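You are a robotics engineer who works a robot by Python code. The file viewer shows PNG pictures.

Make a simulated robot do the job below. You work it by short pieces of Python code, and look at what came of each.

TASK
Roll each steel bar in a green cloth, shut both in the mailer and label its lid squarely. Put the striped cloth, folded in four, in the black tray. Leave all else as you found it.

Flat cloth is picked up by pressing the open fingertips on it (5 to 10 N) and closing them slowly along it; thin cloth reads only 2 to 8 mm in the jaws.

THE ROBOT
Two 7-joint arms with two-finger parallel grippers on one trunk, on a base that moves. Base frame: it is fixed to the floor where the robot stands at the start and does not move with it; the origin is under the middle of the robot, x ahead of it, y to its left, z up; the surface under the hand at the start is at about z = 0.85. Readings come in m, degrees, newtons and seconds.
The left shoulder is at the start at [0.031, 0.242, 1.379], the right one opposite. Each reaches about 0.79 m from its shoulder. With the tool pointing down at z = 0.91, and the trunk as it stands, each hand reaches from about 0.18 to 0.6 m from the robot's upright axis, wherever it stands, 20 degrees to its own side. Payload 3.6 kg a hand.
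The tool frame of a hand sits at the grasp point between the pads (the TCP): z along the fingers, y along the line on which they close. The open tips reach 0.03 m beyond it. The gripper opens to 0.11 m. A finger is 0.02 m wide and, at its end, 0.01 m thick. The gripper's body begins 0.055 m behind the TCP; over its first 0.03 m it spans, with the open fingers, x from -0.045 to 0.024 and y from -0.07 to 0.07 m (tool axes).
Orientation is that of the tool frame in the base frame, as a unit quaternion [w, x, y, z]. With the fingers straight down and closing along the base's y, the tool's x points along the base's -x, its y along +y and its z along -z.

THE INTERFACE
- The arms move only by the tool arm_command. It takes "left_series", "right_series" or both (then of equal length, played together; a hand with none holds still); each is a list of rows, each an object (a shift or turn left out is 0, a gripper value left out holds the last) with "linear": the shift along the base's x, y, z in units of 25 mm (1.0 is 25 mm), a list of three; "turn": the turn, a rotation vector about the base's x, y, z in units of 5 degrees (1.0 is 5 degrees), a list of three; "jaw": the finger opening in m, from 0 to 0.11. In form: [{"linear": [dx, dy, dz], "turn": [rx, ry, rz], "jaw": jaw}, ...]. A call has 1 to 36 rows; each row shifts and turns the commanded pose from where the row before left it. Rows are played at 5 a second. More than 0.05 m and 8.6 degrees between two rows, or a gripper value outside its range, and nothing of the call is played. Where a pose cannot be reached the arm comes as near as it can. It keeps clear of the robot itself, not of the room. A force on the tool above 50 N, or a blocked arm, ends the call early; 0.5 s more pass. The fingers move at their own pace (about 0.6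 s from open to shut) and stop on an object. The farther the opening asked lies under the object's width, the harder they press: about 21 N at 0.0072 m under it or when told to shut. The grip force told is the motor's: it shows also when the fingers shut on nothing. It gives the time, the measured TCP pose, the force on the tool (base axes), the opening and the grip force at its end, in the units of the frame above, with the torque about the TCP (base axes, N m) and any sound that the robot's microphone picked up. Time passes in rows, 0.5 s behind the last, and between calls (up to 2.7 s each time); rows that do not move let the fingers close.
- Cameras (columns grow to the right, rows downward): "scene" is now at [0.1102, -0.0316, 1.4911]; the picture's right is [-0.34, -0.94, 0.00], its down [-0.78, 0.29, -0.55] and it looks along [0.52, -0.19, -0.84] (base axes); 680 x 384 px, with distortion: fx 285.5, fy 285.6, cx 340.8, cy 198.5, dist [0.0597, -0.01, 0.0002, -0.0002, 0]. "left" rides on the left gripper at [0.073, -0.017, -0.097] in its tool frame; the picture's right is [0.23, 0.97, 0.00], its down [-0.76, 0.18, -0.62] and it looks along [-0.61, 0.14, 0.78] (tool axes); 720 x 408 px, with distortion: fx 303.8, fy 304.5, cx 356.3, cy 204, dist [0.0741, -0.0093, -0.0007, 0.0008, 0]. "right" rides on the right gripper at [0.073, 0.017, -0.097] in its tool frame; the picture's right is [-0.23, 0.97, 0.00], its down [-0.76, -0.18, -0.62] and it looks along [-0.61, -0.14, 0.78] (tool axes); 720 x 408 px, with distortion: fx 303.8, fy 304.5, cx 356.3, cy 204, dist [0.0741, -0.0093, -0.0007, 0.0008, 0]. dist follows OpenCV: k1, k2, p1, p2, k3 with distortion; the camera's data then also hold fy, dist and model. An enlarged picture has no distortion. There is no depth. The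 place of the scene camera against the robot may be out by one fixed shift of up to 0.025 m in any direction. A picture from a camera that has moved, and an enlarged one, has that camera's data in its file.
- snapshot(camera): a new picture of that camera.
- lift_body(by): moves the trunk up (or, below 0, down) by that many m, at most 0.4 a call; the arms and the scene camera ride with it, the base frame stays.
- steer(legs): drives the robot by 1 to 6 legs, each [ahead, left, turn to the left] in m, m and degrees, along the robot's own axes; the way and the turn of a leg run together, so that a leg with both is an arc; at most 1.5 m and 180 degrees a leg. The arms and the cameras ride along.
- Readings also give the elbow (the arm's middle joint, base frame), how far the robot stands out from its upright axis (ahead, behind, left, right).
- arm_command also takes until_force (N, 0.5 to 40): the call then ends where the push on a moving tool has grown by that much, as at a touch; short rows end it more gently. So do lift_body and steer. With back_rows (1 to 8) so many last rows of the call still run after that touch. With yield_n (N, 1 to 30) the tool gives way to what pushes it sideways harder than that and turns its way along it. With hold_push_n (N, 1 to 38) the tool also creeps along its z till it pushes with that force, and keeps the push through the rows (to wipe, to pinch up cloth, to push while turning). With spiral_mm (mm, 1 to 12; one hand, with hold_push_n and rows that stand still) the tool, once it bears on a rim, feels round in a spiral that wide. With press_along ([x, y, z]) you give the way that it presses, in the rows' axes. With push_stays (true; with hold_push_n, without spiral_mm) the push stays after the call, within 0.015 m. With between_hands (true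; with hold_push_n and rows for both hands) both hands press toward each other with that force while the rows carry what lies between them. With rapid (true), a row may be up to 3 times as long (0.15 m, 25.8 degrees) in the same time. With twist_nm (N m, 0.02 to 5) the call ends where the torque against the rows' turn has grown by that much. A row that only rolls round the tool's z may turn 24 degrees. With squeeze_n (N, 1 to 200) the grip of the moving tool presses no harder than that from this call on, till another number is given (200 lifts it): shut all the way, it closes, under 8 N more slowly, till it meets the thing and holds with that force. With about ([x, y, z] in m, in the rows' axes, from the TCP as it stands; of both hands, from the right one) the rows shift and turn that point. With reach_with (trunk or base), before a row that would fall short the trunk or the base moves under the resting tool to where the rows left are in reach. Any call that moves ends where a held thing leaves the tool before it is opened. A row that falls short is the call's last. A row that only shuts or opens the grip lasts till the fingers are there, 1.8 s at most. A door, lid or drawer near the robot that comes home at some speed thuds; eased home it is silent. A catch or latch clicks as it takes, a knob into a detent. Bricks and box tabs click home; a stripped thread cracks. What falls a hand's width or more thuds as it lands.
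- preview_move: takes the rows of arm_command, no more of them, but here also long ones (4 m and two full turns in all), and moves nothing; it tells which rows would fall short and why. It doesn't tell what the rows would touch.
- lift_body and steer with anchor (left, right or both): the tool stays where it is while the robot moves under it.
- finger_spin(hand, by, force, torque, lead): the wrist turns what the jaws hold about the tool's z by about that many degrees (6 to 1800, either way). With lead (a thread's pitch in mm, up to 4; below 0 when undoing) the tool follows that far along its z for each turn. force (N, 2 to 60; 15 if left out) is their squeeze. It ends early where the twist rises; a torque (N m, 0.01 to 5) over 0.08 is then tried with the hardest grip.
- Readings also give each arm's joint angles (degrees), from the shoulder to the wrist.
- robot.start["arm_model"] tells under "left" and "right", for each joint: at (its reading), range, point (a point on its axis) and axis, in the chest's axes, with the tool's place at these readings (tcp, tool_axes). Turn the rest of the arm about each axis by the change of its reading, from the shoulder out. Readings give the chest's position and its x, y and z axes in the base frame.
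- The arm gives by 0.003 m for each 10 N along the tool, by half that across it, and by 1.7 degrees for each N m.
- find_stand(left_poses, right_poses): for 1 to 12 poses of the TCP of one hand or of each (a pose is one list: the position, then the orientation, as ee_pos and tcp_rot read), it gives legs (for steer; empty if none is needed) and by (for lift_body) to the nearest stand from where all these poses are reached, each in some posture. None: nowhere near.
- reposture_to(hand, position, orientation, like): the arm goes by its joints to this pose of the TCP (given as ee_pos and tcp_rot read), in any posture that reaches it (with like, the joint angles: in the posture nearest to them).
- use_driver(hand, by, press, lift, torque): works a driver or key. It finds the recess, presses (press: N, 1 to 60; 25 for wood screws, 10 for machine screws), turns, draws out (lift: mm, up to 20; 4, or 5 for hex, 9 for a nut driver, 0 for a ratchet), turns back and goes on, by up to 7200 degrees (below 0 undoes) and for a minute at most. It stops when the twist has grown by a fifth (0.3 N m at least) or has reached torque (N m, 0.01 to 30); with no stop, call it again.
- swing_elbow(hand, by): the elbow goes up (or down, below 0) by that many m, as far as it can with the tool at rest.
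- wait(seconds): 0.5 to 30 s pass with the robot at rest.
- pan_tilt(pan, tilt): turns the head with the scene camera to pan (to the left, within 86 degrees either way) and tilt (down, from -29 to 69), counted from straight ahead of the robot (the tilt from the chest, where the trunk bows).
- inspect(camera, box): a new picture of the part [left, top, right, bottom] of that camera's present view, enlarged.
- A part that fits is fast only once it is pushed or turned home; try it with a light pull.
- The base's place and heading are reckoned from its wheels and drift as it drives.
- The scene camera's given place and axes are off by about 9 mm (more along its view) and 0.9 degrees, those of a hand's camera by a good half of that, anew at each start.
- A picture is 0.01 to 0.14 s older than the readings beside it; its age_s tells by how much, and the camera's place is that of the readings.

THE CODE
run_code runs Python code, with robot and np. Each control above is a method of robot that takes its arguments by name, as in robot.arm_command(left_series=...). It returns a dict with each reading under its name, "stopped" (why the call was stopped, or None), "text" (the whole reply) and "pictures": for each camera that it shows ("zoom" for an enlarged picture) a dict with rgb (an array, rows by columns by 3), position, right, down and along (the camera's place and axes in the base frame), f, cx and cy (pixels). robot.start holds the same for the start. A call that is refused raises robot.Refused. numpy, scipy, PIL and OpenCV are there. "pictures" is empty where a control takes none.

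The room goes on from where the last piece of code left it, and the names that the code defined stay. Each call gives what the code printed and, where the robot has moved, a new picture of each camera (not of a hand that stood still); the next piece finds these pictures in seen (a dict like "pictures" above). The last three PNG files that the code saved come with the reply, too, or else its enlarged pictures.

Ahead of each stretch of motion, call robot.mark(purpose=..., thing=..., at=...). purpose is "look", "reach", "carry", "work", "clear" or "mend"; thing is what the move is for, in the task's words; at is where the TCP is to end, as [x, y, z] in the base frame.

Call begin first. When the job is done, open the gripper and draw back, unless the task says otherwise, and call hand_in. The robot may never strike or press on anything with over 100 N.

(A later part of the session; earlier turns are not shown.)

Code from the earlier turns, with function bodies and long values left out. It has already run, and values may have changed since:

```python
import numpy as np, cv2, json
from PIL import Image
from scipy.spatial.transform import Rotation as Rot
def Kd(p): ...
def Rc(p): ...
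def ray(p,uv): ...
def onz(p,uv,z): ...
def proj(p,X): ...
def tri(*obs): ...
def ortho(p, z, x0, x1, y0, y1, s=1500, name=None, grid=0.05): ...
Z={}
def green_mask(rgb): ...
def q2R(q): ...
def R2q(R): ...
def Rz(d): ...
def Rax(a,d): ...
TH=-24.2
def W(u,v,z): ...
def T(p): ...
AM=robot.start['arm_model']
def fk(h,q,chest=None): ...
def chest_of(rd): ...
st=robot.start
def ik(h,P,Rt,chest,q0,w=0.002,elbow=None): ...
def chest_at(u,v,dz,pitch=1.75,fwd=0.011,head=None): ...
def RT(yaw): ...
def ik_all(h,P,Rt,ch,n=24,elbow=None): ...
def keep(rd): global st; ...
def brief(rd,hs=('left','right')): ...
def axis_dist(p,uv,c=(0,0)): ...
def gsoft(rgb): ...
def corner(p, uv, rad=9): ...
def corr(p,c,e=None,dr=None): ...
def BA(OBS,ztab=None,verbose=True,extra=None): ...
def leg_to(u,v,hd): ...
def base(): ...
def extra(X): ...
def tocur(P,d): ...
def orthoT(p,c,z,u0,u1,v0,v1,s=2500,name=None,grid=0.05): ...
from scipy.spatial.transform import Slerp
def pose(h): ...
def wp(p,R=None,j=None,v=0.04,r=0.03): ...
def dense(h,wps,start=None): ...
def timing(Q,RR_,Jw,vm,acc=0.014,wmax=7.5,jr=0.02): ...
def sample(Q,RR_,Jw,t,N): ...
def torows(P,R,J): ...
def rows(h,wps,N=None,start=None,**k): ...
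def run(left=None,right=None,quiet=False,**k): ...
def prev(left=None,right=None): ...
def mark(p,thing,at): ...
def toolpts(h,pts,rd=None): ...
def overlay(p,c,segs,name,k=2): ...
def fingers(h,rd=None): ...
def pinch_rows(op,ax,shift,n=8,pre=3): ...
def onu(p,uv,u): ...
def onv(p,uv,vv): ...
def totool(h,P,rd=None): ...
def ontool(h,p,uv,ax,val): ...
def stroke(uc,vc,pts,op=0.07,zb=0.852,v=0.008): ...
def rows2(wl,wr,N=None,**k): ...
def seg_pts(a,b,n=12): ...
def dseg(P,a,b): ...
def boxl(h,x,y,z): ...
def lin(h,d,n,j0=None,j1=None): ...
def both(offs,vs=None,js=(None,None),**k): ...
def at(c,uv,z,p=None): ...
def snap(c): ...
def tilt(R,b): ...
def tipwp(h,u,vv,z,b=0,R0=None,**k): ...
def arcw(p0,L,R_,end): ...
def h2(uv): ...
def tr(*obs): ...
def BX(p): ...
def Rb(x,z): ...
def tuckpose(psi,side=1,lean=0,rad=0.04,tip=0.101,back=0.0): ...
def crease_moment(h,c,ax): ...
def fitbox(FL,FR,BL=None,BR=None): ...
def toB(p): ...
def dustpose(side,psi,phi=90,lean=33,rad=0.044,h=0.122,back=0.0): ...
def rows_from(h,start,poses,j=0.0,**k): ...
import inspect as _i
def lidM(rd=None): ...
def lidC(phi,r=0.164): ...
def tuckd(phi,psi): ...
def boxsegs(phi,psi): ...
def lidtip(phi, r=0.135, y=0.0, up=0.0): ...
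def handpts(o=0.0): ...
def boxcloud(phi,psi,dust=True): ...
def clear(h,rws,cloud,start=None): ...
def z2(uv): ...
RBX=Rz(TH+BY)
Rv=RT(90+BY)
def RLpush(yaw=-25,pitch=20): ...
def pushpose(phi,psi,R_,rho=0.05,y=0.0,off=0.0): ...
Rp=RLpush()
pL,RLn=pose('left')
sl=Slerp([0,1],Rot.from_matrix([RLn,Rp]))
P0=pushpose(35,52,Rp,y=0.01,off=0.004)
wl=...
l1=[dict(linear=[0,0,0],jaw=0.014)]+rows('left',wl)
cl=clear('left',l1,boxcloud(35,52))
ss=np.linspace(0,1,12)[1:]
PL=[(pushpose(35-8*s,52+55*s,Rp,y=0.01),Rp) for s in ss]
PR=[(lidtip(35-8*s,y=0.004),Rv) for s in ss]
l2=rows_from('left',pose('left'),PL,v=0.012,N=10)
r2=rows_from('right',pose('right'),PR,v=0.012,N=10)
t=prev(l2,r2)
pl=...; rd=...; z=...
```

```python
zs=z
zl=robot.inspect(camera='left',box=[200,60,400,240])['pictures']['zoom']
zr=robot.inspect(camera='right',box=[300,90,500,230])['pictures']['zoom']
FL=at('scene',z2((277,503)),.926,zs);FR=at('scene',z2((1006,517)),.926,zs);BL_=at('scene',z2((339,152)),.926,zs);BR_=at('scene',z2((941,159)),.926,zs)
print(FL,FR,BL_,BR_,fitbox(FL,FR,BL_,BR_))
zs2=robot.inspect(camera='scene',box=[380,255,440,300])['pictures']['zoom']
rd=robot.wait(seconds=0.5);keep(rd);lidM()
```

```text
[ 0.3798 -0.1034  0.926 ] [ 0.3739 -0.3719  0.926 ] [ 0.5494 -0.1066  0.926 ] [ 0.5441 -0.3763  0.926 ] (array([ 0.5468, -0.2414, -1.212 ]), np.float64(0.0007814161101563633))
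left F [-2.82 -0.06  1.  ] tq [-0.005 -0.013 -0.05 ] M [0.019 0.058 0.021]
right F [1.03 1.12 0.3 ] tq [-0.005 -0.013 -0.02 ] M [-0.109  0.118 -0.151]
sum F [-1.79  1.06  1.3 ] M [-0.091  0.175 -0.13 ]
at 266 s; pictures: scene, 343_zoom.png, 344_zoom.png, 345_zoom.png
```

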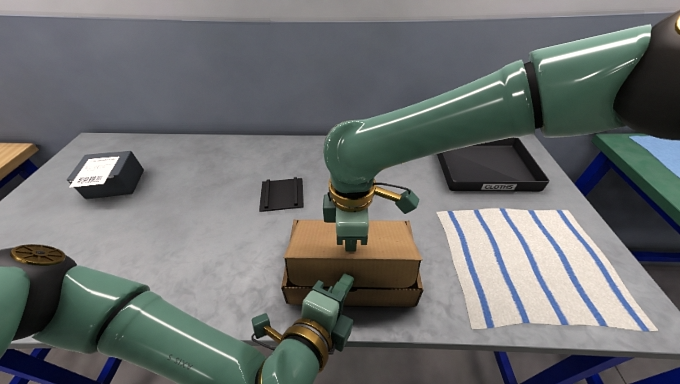

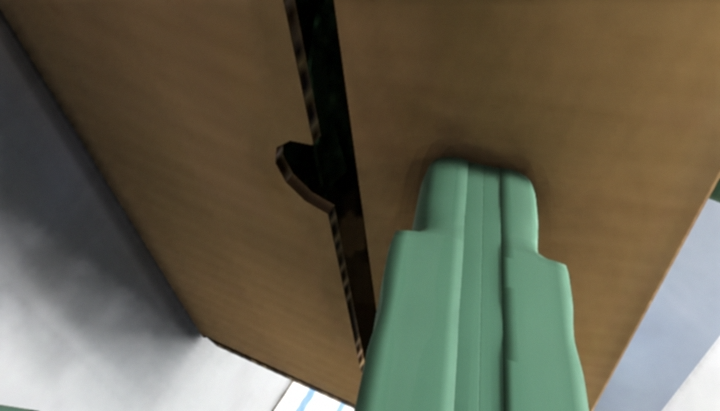

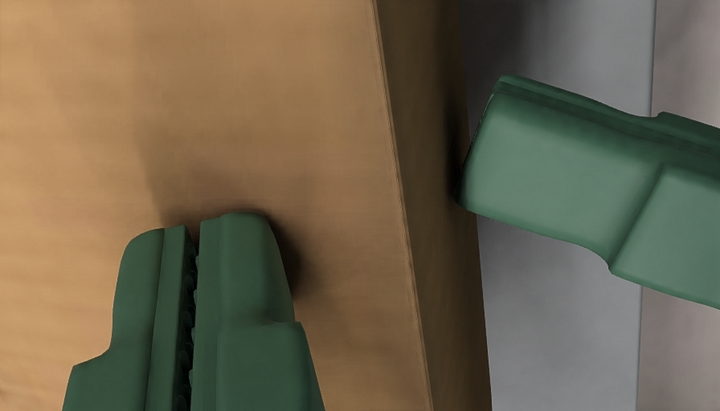

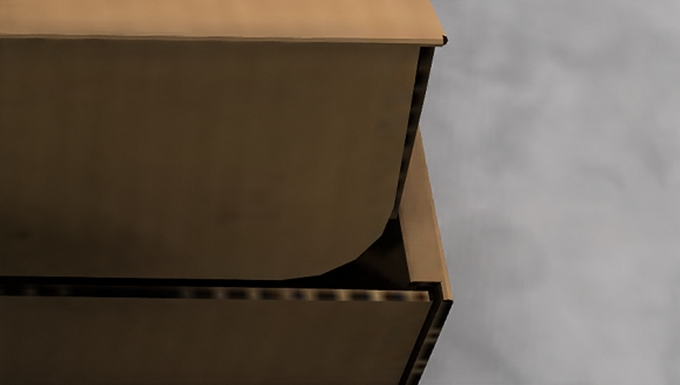

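```python
BH=np.array([0.5468,-0.2414,0.926]);BY=-1.21;RBX=Rz(TH+BY)
def rayB(p,c,uv):
    o,v=ray(corr(p,c),uv);return toB(T(o)),Rz(-BY)@T(v)
def plane_line(p,c,uv):   # 2D ray (x,z) in box coords for an edge parallel to y
    o,v=rayB(p,c,uv);return o[[0,2]],v[[0,2]]/np.linalg.norm(v[[0,2]])
def isect(*L):
    A=np.zeros((2,2));b=np.zeros(2)
    for o,v in L: M=np.eye(2)-np.outer(v,v);A+=M;b+=M@o
    return np.linalg.solve(A,b)
print('wall top outer',isect(plane_line(zl,'left',(283,0)),plane_line(zs2,'scene',(150,297))), isect(plane_line(zl,'left',(329,212)),plane_line(zs2,'scene',(150,297))))
print('flap tip outer',isect(plane_line(zl,'left',(334,0)),plane_line(zs2,'scene',(150,278))),isect(plane_line(zl,'left',(362,210)),plane_line(zs2,'scene',(150,278))))
C_=isect(plane_line(zl,'left',(660,290)),plane_line(zs2,'scene',(200,38)),plane_line(zr,'right',(400,190)));print('crease',C_,np.hypot(*C_),np.degrees(np.arctan2(C_[1],-C_[0])))
print(isect(plane_line(zl,'left',(660,290)),plane_line(zr,'right',(400,190))))
print('flap tip by left+right',isect(plane_line(zl,'left',(362,210)),plane_line(zr,'right',(483,300))))
print('right tip',toB(pose('right')[0])-[0,0,0.03],'left tip',toB(T(toolpts('left',[(0,0,0.03)])[0])))
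```

```text
wall top outer [-0.1662 -0.0086] [-0.1667 -0.0075]
flap tip outer [-0.1671  0.0023] [-0.1671  0.0021]
crease [-0.1508  0.0719] 0.16704082721808033 25.505822483581014
[-0.1518  0.0711]
flap tip by left+right [-0.1728  0.0061]
right tip [-0.1214  0.0039  0.0642] left tip [-0.1704  0.0076  0.031 ]
at 266 s; pictures: none, as the robot has not moved
```

```python
l3=lin('left',[0.001,0,0],2)+lin('left',[0.009,0,0],5)
r3=lin('right',[-0.001,0,-0.0025],2)+lin('right',[-0.002,0,0],5)
mark('work','tuck flap of the mailer',pose('left')[0]+[0.01,0,0])
rd=run(l3+[dict(linear=[0,0,0])]*2,r3+[dict(linear=[0,0,0])]*2);lidM()
zs=robot.inspect(camera='scene',box=[230,190,490,340])['pictures']['zoom']
overlay(zs,'scene',boxsegs(25,104),'/tmp/ov.png')
zs2=robot.inspect(camera='scene',box=[380,255,440,300])['pictures']['zoom'];Image.fromarray(zs2['rgb']).save('/tmp/zs2.png')
zl=robot.inspect(camera='left',box=[200,60,400,240])['pictures']['zoom'];Image.fromarray(zl['rgb']).save('/tmp/zl.png')
```

```text
t 268.2 stopped None
left T [ 0.3598 -0.2175  0.966 ] F [-4.9 -1.7 -2.6] open 0.0001 grip 6.2 q [64.3, 23.6, -120.9, 116.5, -1.2, -92.2, 45.0] el [0.265 0.116 1.153]
right T [ 0.4232 -0.2353  1.0171] F [5.2 0.1 3.4] open 0.0 grip 0.0 q [102.3, 4.7, -121.4, 85.5, 122.2, -71.3, 5.7] el [ 0.329 -0.469  1.342]
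  | left joints allow a turn about the tool's z of: [250.0, -250.0]
  | right joints allow a turn about the tool's z of: [190.0, -190.0]
left F [-4.95 -1.68 -2.6 ] tq [ 0.015  0.04  -0.04 ] M [ 0.02  -0.644  0.391]
right F [5.24 0.05 3.4 ] tq [-0.009 -0.103  0.01 ] M [ 0.007  0.795 -0.029]
sum F [ 0.29 -1.62  0.8 ] M [0.027 0.15  0.363]
at 268 s; pictures: scene, left, ov.png, zs2.png, zl.png
```

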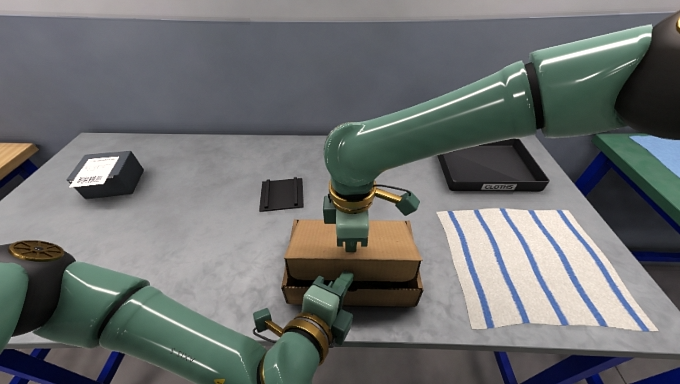

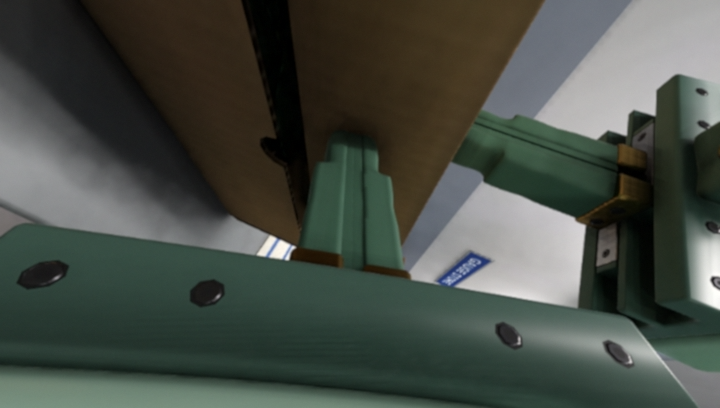

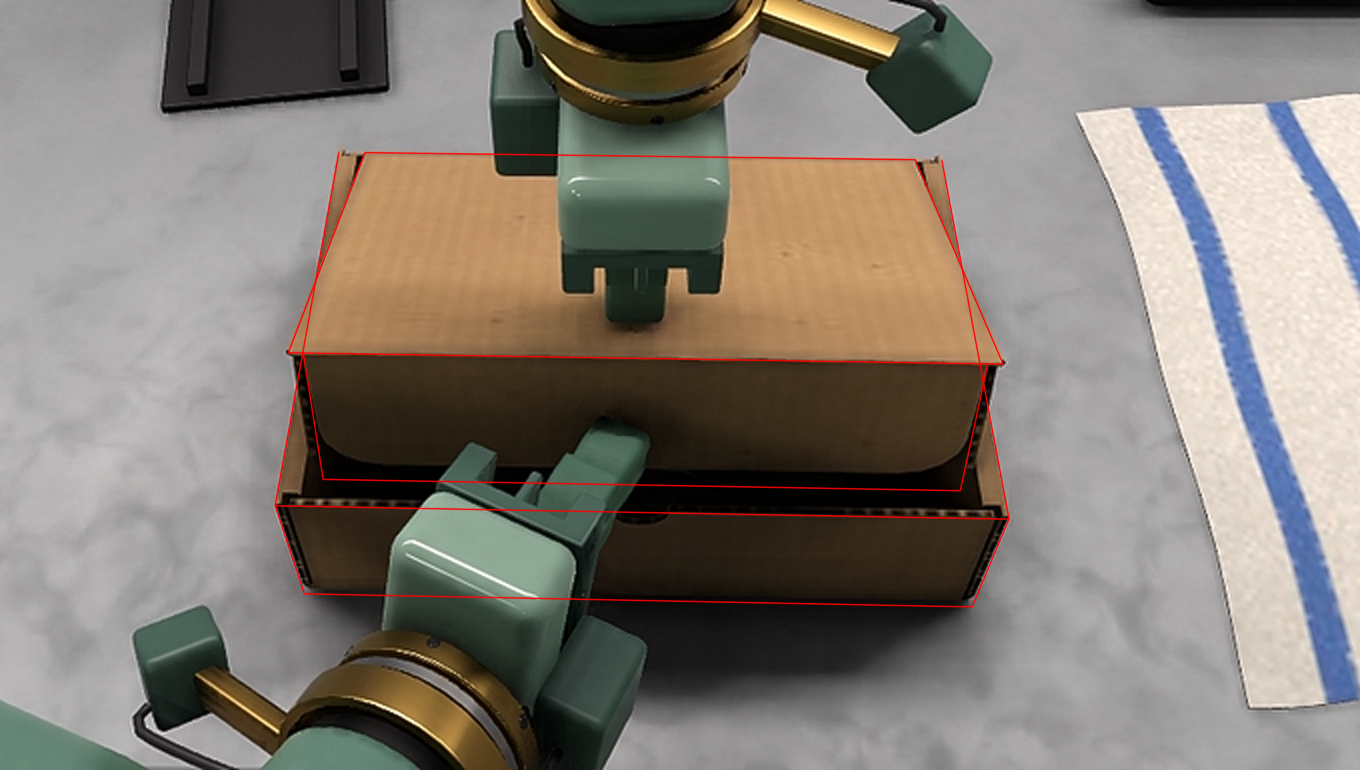

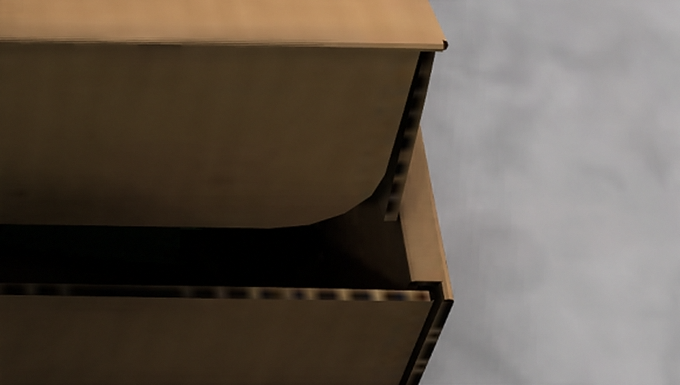

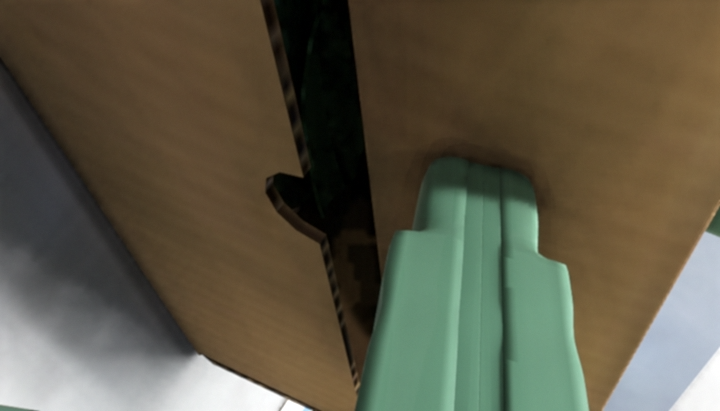

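```python
pR,RRn=pose('right');pL,RLn=pose('left')
arc=lambda ph: pR+Rz(BY)@(lidC(ph,0.1447)-lidC(25,0.1447))
rA=rows_from('right',(pR,RRn),[(arc(p_),RRn) for p_ in (23,21,19)],v=0.006,N=5)
lA=lin('left',[-0.003,0,-0.013],5)
rB=lin('right',arc(17)-arc(19),3)+rows_from('right',(arc(17),RRn),[(arc(p_),RRn) for p_ in (14,11,8,6,4)],v=0.008,N=7)
lB=lin('left',[-0.018,0.006,0.004],3)+rows_from('left',(pL*0,RLn),[(np.array([-0.02,0.03,0.02]),RLn)],v=0.01,N=7)
t=prev(lA+lB,rA+rB)
if 'every row' in t:
    mark('work','mailer lid',arc(4))
    rd=run(lA,rA);lidM()
    zs2=robot.inspect(camera='scene',box=[330,235,440,305])['pictures']['zoom']
    zl=robot.inspect(camera='left',box=[200,60,400,240])['pictures']['zoom']
```

```text
preview 15 rows: every row is in reach
t 269.5 stopped None
left T [ 0.3588 -0.2177  0.9524] F [-4.3  0.  -3.7] open 0.0001 grip 6.5 q [62.9, 23.2, -121.5, 114.5, -2.9, -91.6, 45.8] el [0.265 0.112 1.147]
right T [ 0.4188 -0.2345  1.006 ] F [5.2 1.1 5.4] open 0.0 grip 0.0 q [102.0, 4.2, -122.9, 86.1, 121.1, -69.1, 6.0] el [ 0.33  -0.471  1.342]
  | left joints allow a turn about the tool's z of: [250.0, -250.0]
  | right joints allow a turn about the tool's z of: [180.0, -190.0]
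left F [-4.3   0.04 -3.7 ] tq [ 0.001  0.121 -0.08 ] M [-0.088 -0.688  0.014]
right F [5.19 1.13 5.4 ] tq [ 0.033 -0.073 -0.01 ] M [-0.02   1.034 -0.19 ]
sum F [0.9  1.17 1.7 ] M [-0.109  0.345 -0.176]
at 270 s; pictures: scene, right, left, 355_zoom.png, 356_zoom.png
```

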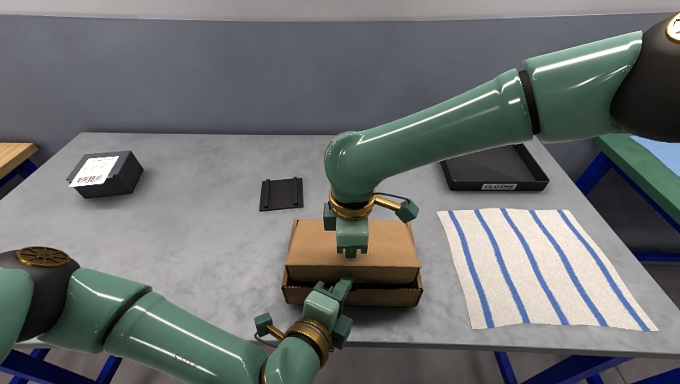

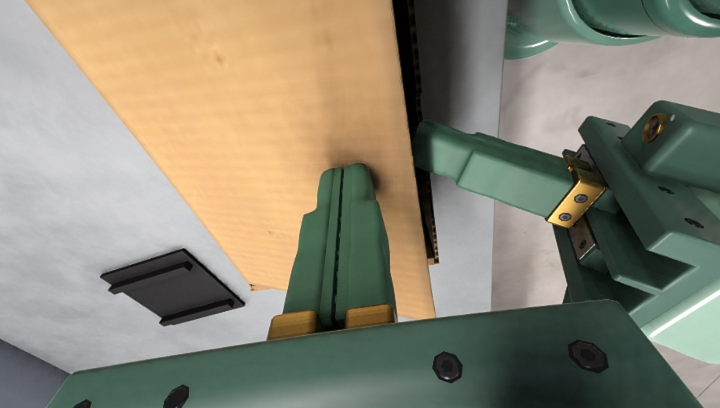

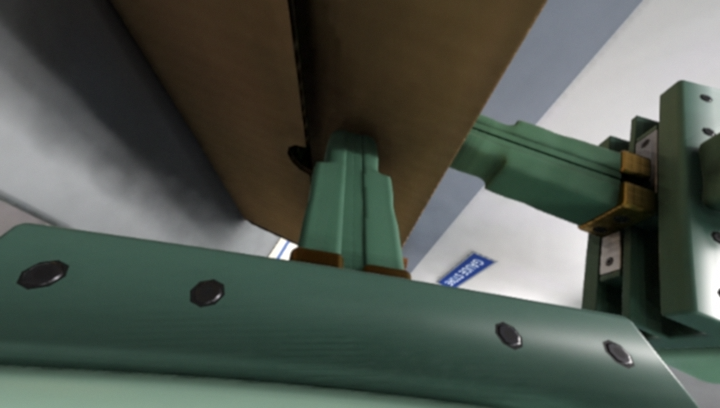

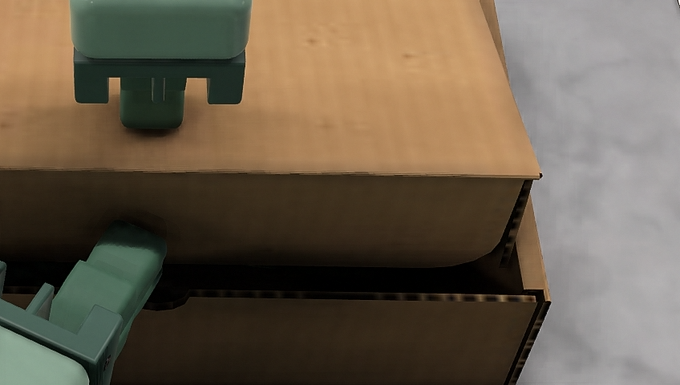

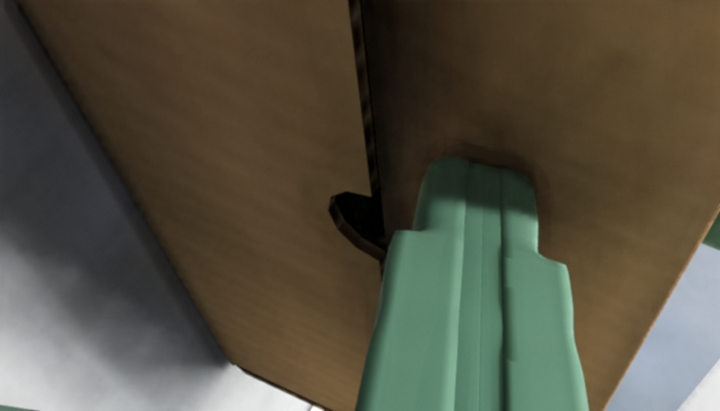

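```python
mark('work','mailer lid',arc(0))
rd=run(lB,rB);lidM()
if not rd['stopped'] and st['right_contact_force'][2]<10:
    dz=pose('right')[0][2]-(0.926+0.03-0.004)
    rd=run(None,lin('right',[0,0,-dz],6),until_force=10);print(dz)
zs=robot.inspect(camera='scene',box=[230,190,490,340])['pictures']['zoom']
```

```text
t 271.9 stopped None
left T [ 0.3224 -0.181   0.9782] F [ 0.2 -0.4  0.4] open 0.0001 grip 6.0 q [62.9, 30.3, -124.2, 126.3, -4.4, -98.7, 45.9] el [0.254 0.149 1.154]
right T [ 0.4095 -0.2339  0.9659] F [ 0.5 -1.   3.1] open 0.0005 grip 0.1 q [97.1, 3.0, -124.8, 84.7, 116.2, -65.9, 6.6] el [ 0.333 -0.463  1.313]
  | left joints allow a turn about the tool's z of: [250.0, -270.0]
  | right joints allow a turn about the tool's z of: [180.0, -190.0]
left F [ 0.16 -0.36  0.4 ] tq [-0.013  0.005 -0.06 ] M [0.03  0.103 0.012]
right F [ 0.45 -1.    3.1 ] tq [-0.009 -0.004  0.01 ] M [0.054 0.44  0.144]
sum F [ 0.61 -1.37  3.5 ] M [0.084 0.543 0.156]
t 273.5 stopped None
right T [ 0.4097 -0.2348  0.9522] F [-1.1 -0.5  3.1] open 0.0 grip 17.1 q [95.2, 2.5, -125.2, 83.0, 115.0, -65.2, 6.1] el [ 0.333 -0.461  1.304]
  | right joints allow a turn about the tool's z of: [180.0, -180.0]
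0.013899999999999912
at 274 s; pictures: scene, right, left, 360_zoom.png
```

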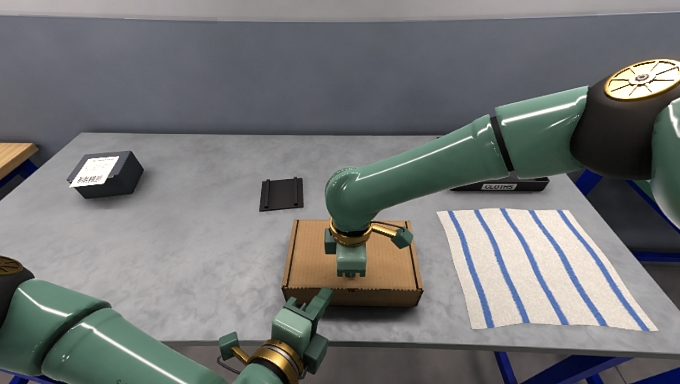

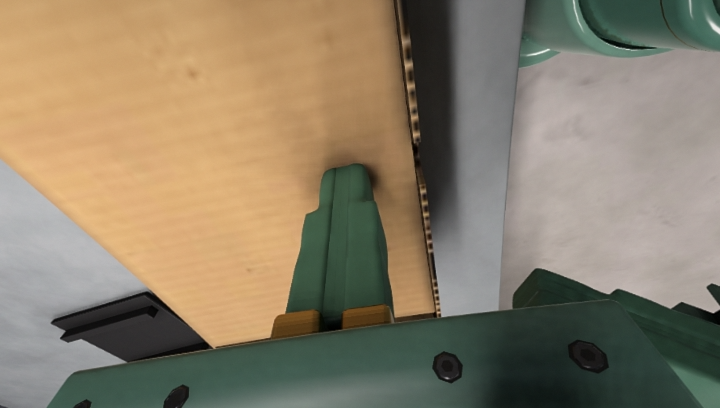

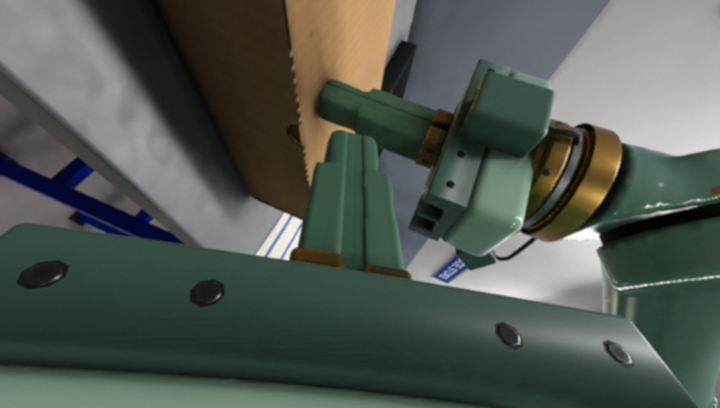

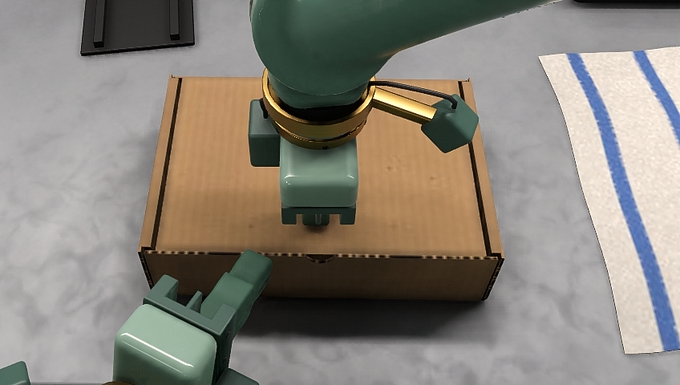

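```python
print(list(Z.keys()))
Image.fromarray(Z['lab_s2']['rgb']).save('/tmp/a.png');Image.fromarray(Z['lab_l2']['rgb']).save('/tmp/b.png')
zlab=robot.inspect(camera='scene',box=[55,140,160,205])['pictures']['zoom'];Image.fromarray(zlab['rgb']).save('/tmp/c.png')
print(labL,labR,base())
```

```text
['lab_s', 'lab_r', 'lab_l', 'box_s1', 'box_s2', 'box_r', 'r1a', 'r1b', 's1a', 'bars_l', 'bars_s', 'lab_l2', 'lab_s2', 'str_s']
Traceback (most recent call last):
  File "code121", line 4, in <module>
    print(labL,labR,base())
          ^^^^
NameError: name 'labL' is not defined
at 274 s; pictures: a.png, b.png, c.png
```

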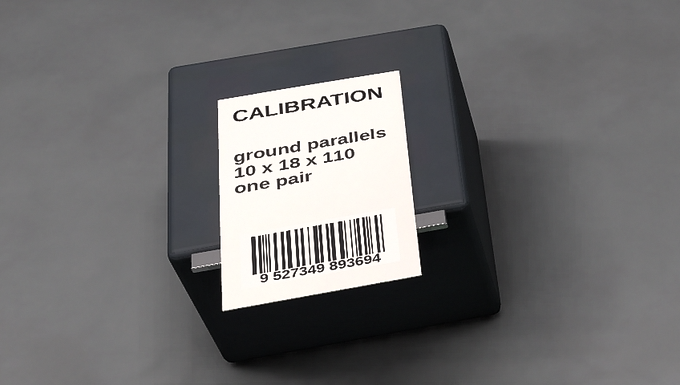

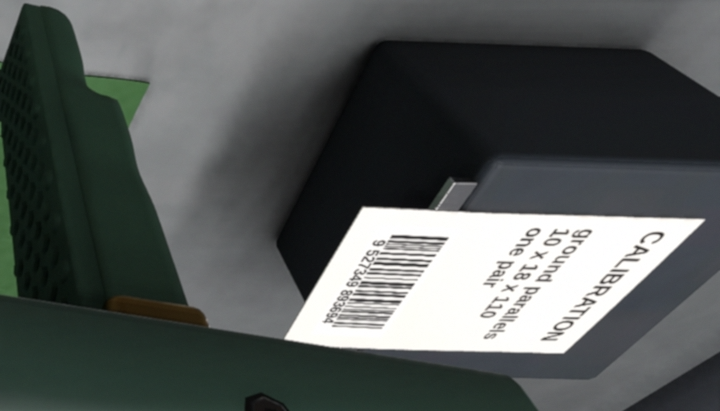

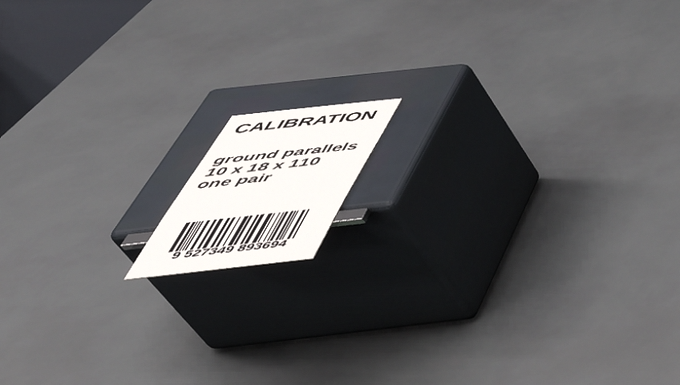

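```python
c_now=[(124,279),(314,259),(402,98),(230,114)];c_old=[(222,310),(422,276),(400,70),(218,99)]
LC=np.array([at('scene',uv,0.927,zlab) for uv in c_now]);print(LC.round(4))
LO=np.array([at('scene',uv,0.927,Z['lab_s2']) for uv in c_old]);print(LO.round(4))
for a,b in zip(c_now,c_old):
    X,res=tri((corr(zlab,'scene'),a),(corr(Z['lab_s2'],'scene'),b));print(T(X).round(4),res)
for Lq in (LC,LO):
    print('w',np.linalg.norm(Lq[0]-Lq[1]).round(4),'l',np.linalg.norm(Lq[3]-Lq[0]).round(4),'yaw',np.degrees(np.arctan2(*(Lq[3]+Lq[2]-Lq[0]-Lq[1])[[1,0]])).round(2),np.degrees(np.arctan2(*(Lq[0]+Lq[3]-Lq[1]-Lq[2])[[1,0]])).round(2)-90)
print('plate',at('scene',(191,268),0.924,Z['lab_s2']),at('scene',(447,223),0.924,Z['lab_s2']))
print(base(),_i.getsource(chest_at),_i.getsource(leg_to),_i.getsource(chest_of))
```

```text
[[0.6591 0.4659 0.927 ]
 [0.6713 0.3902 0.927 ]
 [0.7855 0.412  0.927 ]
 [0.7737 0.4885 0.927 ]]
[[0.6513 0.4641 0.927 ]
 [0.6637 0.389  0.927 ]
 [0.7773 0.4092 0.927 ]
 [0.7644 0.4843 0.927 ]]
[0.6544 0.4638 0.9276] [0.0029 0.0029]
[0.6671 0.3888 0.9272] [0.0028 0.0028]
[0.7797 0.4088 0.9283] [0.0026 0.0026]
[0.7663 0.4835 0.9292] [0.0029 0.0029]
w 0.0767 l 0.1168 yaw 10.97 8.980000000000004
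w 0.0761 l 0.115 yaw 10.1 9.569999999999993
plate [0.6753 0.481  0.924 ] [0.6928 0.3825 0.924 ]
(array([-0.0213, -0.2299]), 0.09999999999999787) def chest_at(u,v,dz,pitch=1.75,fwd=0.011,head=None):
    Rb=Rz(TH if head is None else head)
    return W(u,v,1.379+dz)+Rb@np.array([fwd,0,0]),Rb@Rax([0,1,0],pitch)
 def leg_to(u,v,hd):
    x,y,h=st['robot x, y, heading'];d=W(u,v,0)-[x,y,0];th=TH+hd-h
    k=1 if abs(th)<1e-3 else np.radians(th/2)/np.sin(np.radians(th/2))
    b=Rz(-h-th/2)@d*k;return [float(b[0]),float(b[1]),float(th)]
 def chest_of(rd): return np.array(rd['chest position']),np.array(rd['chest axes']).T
at 274 s; pictures: none, as the robot has not moved
```

```python
def RH(yaw,pitch=0):   # left hand level, jaws closing vertically, camera to the left; yaw in table frame
    zt=np.array([np.cos(np.radians(yaw))*np.cos(np.radians(pitch)),np.sin(np.radians(yaw))*np.cos(np.radians(pitch)),-np.sin(np.radians(pitch))])
    xt=np.array([-np.sin(np.radians(yaw)),np.cos(np.radians(yaw)),0]);return Rz(TH)@np.array([xt,np.cross(zt,xt),zt]).T
Gl=np.array([0.649,0.4246,0.928]);Pl=np.array([0.392,-0.238,0.945])
qL=st['left_joint angles'];qR=st['right_joint angles']
print(np.array(AM['left']['range']))
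for bu,bv in [(-0.021,-0.23),(-0.021,-0.08),(0.02,-0.08),(0.02,-0.04),(0.05,-0.06),(0.05,-0.1),(0.0,0.0),(0.03,0.0)]:
    ch=chest_at(bu,bv,-0.0665,3.4,0.02);out=[]
    for h,P_,R_,q0 in (('left',Gl,RH(9.8),qL),('left',Pl,RH(-1.2,7),qL),('right',np.array([0.5,-0.24,0.96]),Rv,qR)):
        q,e,a,pts=ik(h,W(*P_),R_,ch,q0);out.append(f'{h[0]} e{e:.3f} q{np.round(q).astype(int).tolist()} el{T(pts[3]).round(2)}')
    print(bu,bv,*out,sep='\n   ')
```

```text
[[ -66.  170.]
 [ -23.  147.]
 [-147.  147.]
 [   2.  144.]
 [-164.  164.]
 [-164.  164.]
 [-172.  172.]]
-0.021
   -0.23
   l e0.075 q[57, 37, -110, 11, -75, -36, 126] el[0.23 0.18 1.15]
   l e0.000 q[45, 9, -107, 91, -4, -115, 56] el[0.22 0.04 1.07]
   r e0.000 q[89, -2, -119, 55, 124, -75, -13] el[ 0.33 -0.44  1.27]
-0.021
   -0.08
   l e0.020 q[57, 25, -135, 11, -39, -47, 116] el[0.24 0.28 1.12]
   l e0.000 q[41, -19, -105, 57, -5, -106, 53] el[0.19 0.03 1.08]
   r e0.000 q[93, 21, -123, 74, 119, -69, -21] el[ 0.32 -0.41  1.3 ]
0.02
   -0.08
   l e0.000 q[57, 28, -140, 18, -30, -58, 118] el[0.27 0.29 1.13]
   l e0.000 q[36, -18, -104, 62, -8, -112, 52] el[0.21 0.04 1.07]
   r e0.000 q[97, 25, -126, 87, 114, -65, -13] el[ 0.35 -0.43  1.31]
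0.02
   -0.04
   l e0.000 q[62, 33, -132, 37, -28, -64, 105] el[0.28 0.35 1.15]
   l e0.011 q[26, -21, -90, 57, -31, -96, 39] el[0.17 0.06 1.05]
   r e0.000 q[97, 30, -127, 88, 113, -64, -17] el[ 0.34 -0.42  1.31]
0.05
   -0.06
   l e0.000 q[63, 39, -132, 46, -29, -70, 104] el[0.3  0.36 1.17]
   l e0.000 q[27, -21, -97, 59, -23, -108, 46] el[0.2  0.04 1.05]
   r e0.000 q[99, 29, -130, 96, 109, -62, -9] el[ 0.37 -0.43  1.32]
0.05
   -0.1
   l e0.000 q[61, 37, -136, 35, -32, -66, 114] el[0.3  0.32 1.15]
   l e0.000 q[33, -13, -104, 71, -10, -118, 52] el[0.23 0.04 1.05]
   r e0.000 q[99, 23, -128, 94, 110, -63, -5] el[ 0.39 -0.44  1.32]
0.0
   0.0
   l e0.000 q[62, 28, -131, 35, -26, -63, 100] el[0.27 0.37 1.15]
   l e0.034 q[30, -21, -90, 58, -31, -88, 35] el[0.16 0.1  1.06]
   r e0.000 q[96, 34, -126, 83, 115, -66, -25] el[ 0.31 -0.4   1.31]
0.03
   0.0
   l e0.000 q[64, 35, -128, 50, -25, -70, 95] el[0.29 0.4  1.16]
   l e0.032 q[26, -21, -90, 60, -34, -91, 35] el[0.18 0.1  1.05]
   r e0.000 q[98, 36, -129, 92, 111, -64, -20] el[ 0.33 -0.41  1.32]
at 274 s; pictures: none, as the robot has not moved
```

```python
def long_rows(h,poses,start=None,n=4):
    p,R_=pose(h) if start is None else start;out=[]
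    for P_,Rn in poses:
        rv=np.degrees(Rot.from_matrix(Rn@R_.T).as_rotvec())/5
        for i in range(n): out.append(dict(linear=(W(*(P_-p))/0.025/n).tolist(),turn=(rv/n).tolist()))
        p,R_=P_,Rn
    return out
for bu,bv in [(0.02,-0.08),(0.03,-0.08),(0.03,-0.10),(0.04,-0.09)]:
    d=np.array([bu+0.0213,bv+0.2299,0]);e=np.array([np.cos(.171),np.sin(.171),0])
    PLs=[(np.array([0.34,0.0,0.98]),RH(-5,8)),(Gl-0.06*e-d,RH(9.8)),(Gl-d,RH(9.8)),(Gl-d-0.03*e+[0,0,0.03],RH(9.8)),(np.array([0.43,0.1,0.99])-d,RH(4,3)),(Pl-d+[0,0,0.03],RH(-1.2,7)),(Pl-d,RH(-1.2,7)),(Pl-d+[-0.03,0,0.003],RH(-1.2,7))]
    PRs=[(np.array([0.45,-0.40,1.03]),Rv)]*5+[(np.array([0.5,-0.26,1.0])-d,Rv)]+[(np.array([0.5,-0.24,0.96])-d,Rv)]*2
    print(bu,bv);prev(long_rows('left',PLs),long_rows('right',PRs))
```

```text
0.02 -0.08
preview 32 rows: left hand would fall short: row 24, 25, 26, 27, 28, 29, 30, 31, 32 (row 24: the arm would meet the robot's body; short by 0.011 m and 0.0 degrees; the last pose is in reach with the trunk moved by -0.1 m; with reach_with the robot looks for a place from which the rows are in reach)
0.03 -0.08
preview 32 rows: left hand would fall short: row 24, 25, 26, 27, 28, 29, 30, 31, 32 (row 24: the arm would meet the robot's body; short by 0.014 m and 0.0 degrees; no clear posture reaches the last pose from here; it does with the base -0.071 m ahead and -0.071 to the left; it does with the tool turned by [-2.0, 1.0, -15.0] degrees about the base axes; with reach_with the robot looks for a place from which the rows are in reach)
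0.03 -0.1
preview 32 rows: left hand would fall short: row 27, 28, 29, 30, 31, 32 (row 27: the arm would meet the robot's body; short by 0.007 m and 0.0 degrees; the last pose is in reach with the trunk moved by -0.05 m; with reach_with the robot looks for a place from which the rows are in reach)
0.04 -0.09
preview 32 rows: left hand would fall short: row 24, 25, 26, 27, 28, 29, 30, 31, 32 (row 24: the arm would meet the robot's body; short by 0.007 m and 0.0 degrees; no clear posture reaches the last pose from here; it does with the base -0.071 m ahead and -0.071 to the left; it does with the tool turned by [-2.0, 1.0, -15.0] degrees about the base axes; with reach_with the robot looks for a place from which the rows are in reach)
at 274 s; pictures: scene
```

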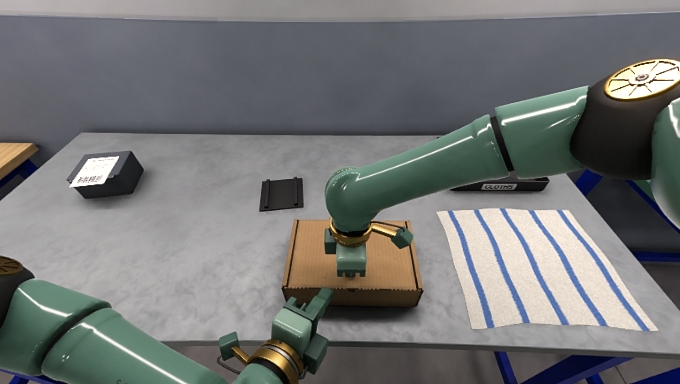

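```python
dA=np.array([0.02+0.0213,-0.05+0.2299,0]);e=np.array([np.cos(.171),np.sin(.171),0])
pR,RRn=pose('right');pL,RLn=pose('left')
wl=[wp([0.37,0.03,0.975],RH(-8,10),0.01,r=0.08),wp(Gl-0.055*e-dA+[0,0,0.004],RH(9.8),0.034)]
wr=[wp(pR+[0,0,0.025],RRn,0.0,v=0.012,r=0.02),wp([0.47,-0.37,1.02],RRn,0.0)]
a,b=rows2(wl,wr);t=prev(a,b);print([c[0] for c in clear('left',a,boxcloud(0,90))],min(c[1] for c in clear('left',a,boxcloud(0,90))))
if 'every row' in t:
    mark('reach','label',wl[-1]['p'])
    rd=run(a,b)
    zs=robot.inspect(camera='scene',box=[260,205,450,320])['pictures']['zoom']
```

```text
preview 15 rows: every row is in reach
[40, 37, 32, 34, 61, 96, 120, 137, 158, 184, 207, 230, 252, 267, 274] 0.872
t 277.0 stopped None
left T [0.5525 0.2345 0.9329] F [ 0.3 -0.5 -1. ] open 0.0343 grip 0.0 q [59.4, 47.4, -116.0, 60.6, -35.6, -70.5, 92.1] el [0.2   0.227 1.17 ]
right T [ 0.4698 -0.3683  1.0199] F [ 0.7 -0.1  0.1] open 0.0 grip 16.5 q [103.5, 23.0, -124.0, 87.6, 122.0, -71.8, -10.8] el [ 0.311 -0.569  1.345]
  | left joints allow a turn about the tool's z of: [270.0, -90.0]
  | right joints allow a turn about the tool's z of: [190.0, -170.0]
at 277 s; pictures: scene, right, left, 370_zoom.png
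```

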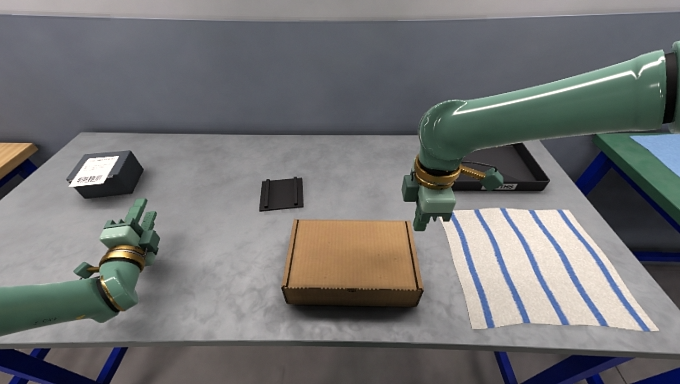

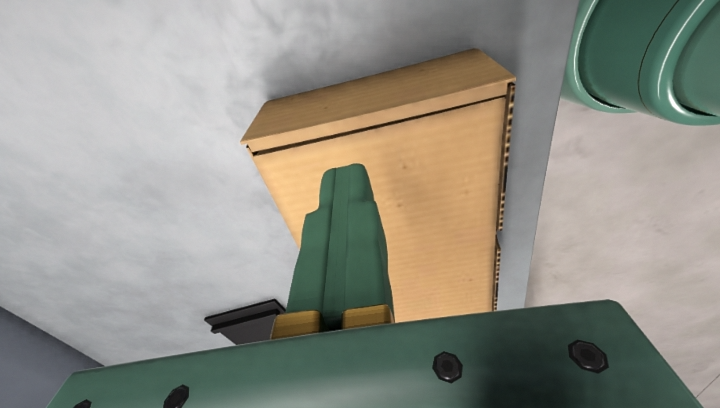

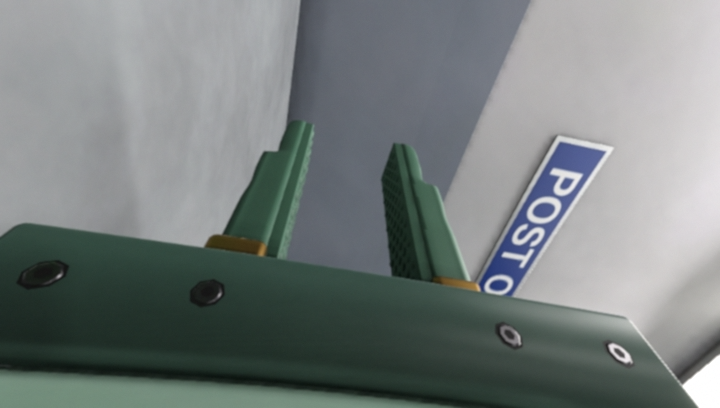

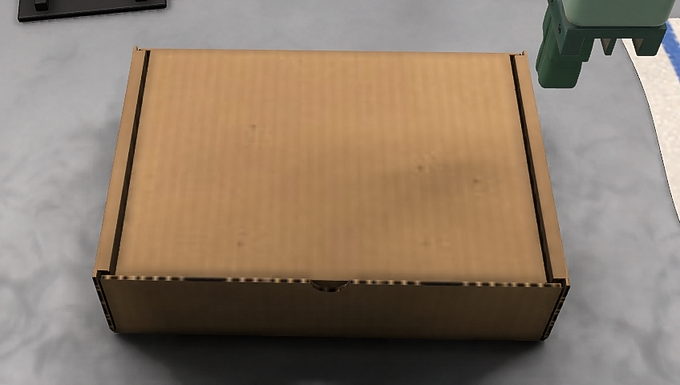

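```python
mark('reach','label',Gl-0.055*e)
rd=keep(robot.steer(legs=[leg_to(0.02,-0.05,0)]));brief(rd,['left','right']);print(base())
ps=snap('scene');pl=snap('left')
uvc=proj(corr(ps,'scene'),np.array([W(0.70,0.43,0.927)]))[0];print(uvc)
zlab=robot.inspect(camera='scene',box=[int(uvc[0]-60),int(uvc[1]-35),int(uvc[0]+60),int(uvc[1]+45)])['pictures']['zoom']
zll=robot.inspect(camera='left',box=[220,0,500,200])['pictures']['zoom']
```

```text
t 279.2 stopped None
left T [0.5923 0.4109 0.9335] F [ 0.3 -0.6  0. ] open 0.0343 grip 0.0 q [59.3, 47.4, -116.0, 60.7, -35.4, -70.5, 91.9] el [0.24  0.398 1.17 ]
right T [ 0.5089 -0.1913  1.0194] F [ 0.2 -1.2 -0.2] open 0.0 grip 16.7 q [103.5, 23.0, -124.1, 87.7, 121.9, -71.7, -10.7] el [ 0.35  -0.398  1.343]
(array([ 0.017 , -0.0546]), -0.10000000000000142)
[157.1542 186.1147]
at 279 s; pictures: scene, right, left, 375_zoom.png, 376_zoom.png
```

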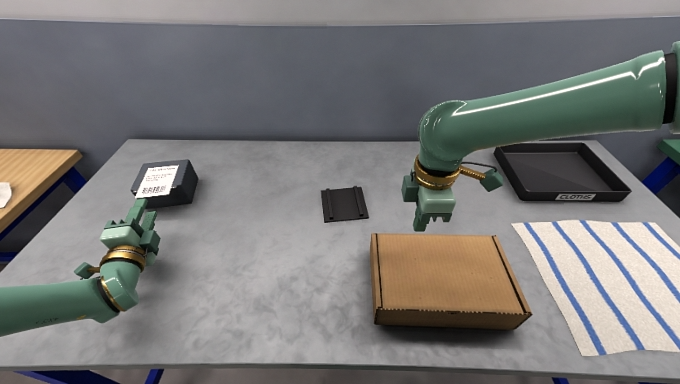

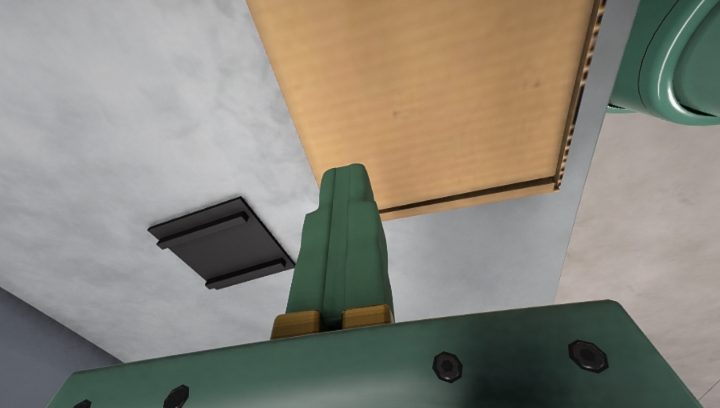

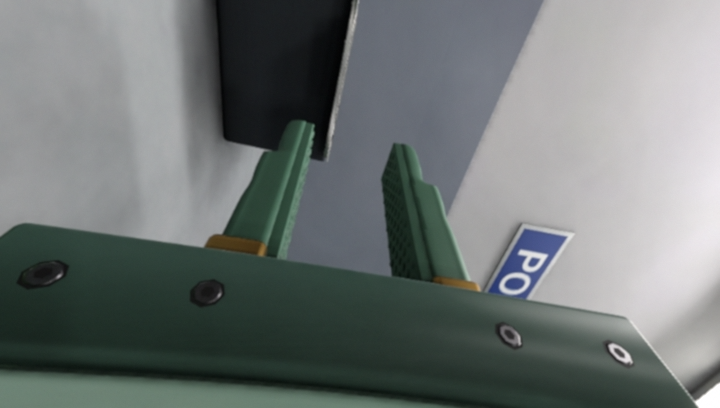

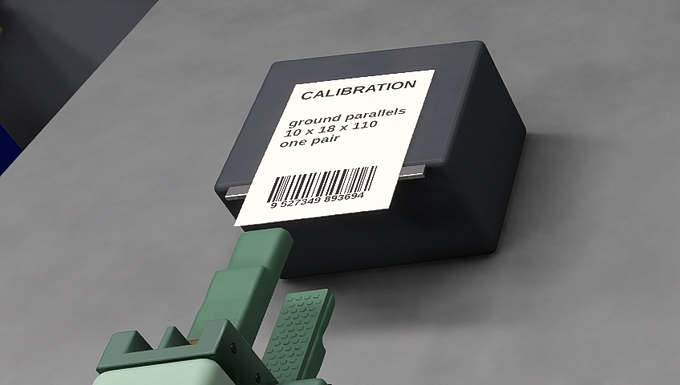

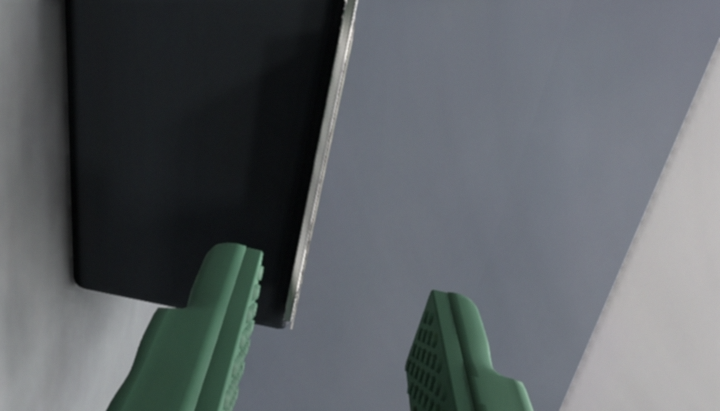

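```python
print('cam',T(corr(zll,'left')['position']))
for uv in [(357,0),(325,170),(294,328),(345,0),(312,170),(285,325)]:
    print(uv,[onu(corr(zll,'left'),uv,uu).round(4) for uu in (0.66,0.69,0.78)])
zl2=robot.inspect(camera='left',box=[300,0,400,70])['pictures']['zoom']
zl3=robot.inspect(camera='left',box=[290,100,390,170])['pictures']['zoom']
cs=[(235,225),(390,208),(435,70),(295,84)]
for z_ in (0.927,0.92):
    LC=np.array([at('scene',uv,z_,zlab) for uv in cs]);print(LC.round(4))
    Lq=LC;print('w',np.linalg.norm(Lq[0]-Lq[1]).round(4),'l',np.linalg.norm(Lq[3]-Lq[0]).round(4),'yaw',np.degrees(np.arctan2(*(Lq[3]+Lq[2]-Lq[0]-Lq[1])[[1,0]])).round(2),np.degrees(np.arctan2(*(Lq[0]+Lq[3]-Lq[1]-Lq[2])[[1,0]])).round(2)-90)
overlay(zlab,'scene',fingers('left'),'/tmp/ov.png');Image.fromarray(zl2['rgb']).save('/tmp/a.png');Image.fromarray(zl3['rgb']).save('/tmp/b.png')
print(pose('left'))
```

```text
cam [0.4892 0.4613 0.918 ]
(357, 0) [array([0.66  , 0.4744, 0.9226]), array([0.69  , 0.4767, 0.9234]), array([0.78  , 0.4836, 0.9259])]
(325, 170) [array([0.66  , 0.4379, 0.9232]), array([0.69  , 0.4338, 0.9241]), array([0.78  , 0.4215, 0.9269])]
(294, 328) [array([0.66  , 0.3953, 0.9236]), array([0.69  , 0.3837, 0.9246]), array([0.78  , 0.3489, 0.9275])]
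(345, 0) [array([0.66  , 0.4737, 0.92  ]), array([0.69  , 0.4759, 0.9204]), array([0.78  , 0.4825, 0.9214])]
(312, 170) [array([0.66  , 0.4372, 0.9201]), array([0.69  , 0.433 , 0.9204]), array([0.78  , 0.4203, 0.9215])]
(285, 325) [array([0.66  , 0.3956, 0.921 ]), array([0.69  , 0.3841, 0.9215]), array([0.78  , 0.3495, 0.923 ])]
[[0.6584 0.4638 0.927 ]
 [0.6704 0.3884 0.927 ]
 [0.7835 0.4093 0.927 ]
 [0.7714 0.4851 0.927 ]]
w 0.0764 l 0.1151 yaw 10.58 9.079999999999998
[[0.6652 0.4708 0.92  ]
 [0.6775 0.3943 0.92  ]
 [0.7921 0.4155 0.92  ]
 [0.7799 0.4924 0.92  ]]
w 0.0774 l 0.1166 yaw 10.58 9.079999999999998
(array([0.5923, 0.4109, 0.9335]), array([[ 0.2462,  0.    ,  0.9692],
       [ 0.9692,  0.    , -0.2462],
       [ 0.    ,  1.    ,  0.    ]]))
at 279 s; pictures: ov.png, a.png, b.png
```

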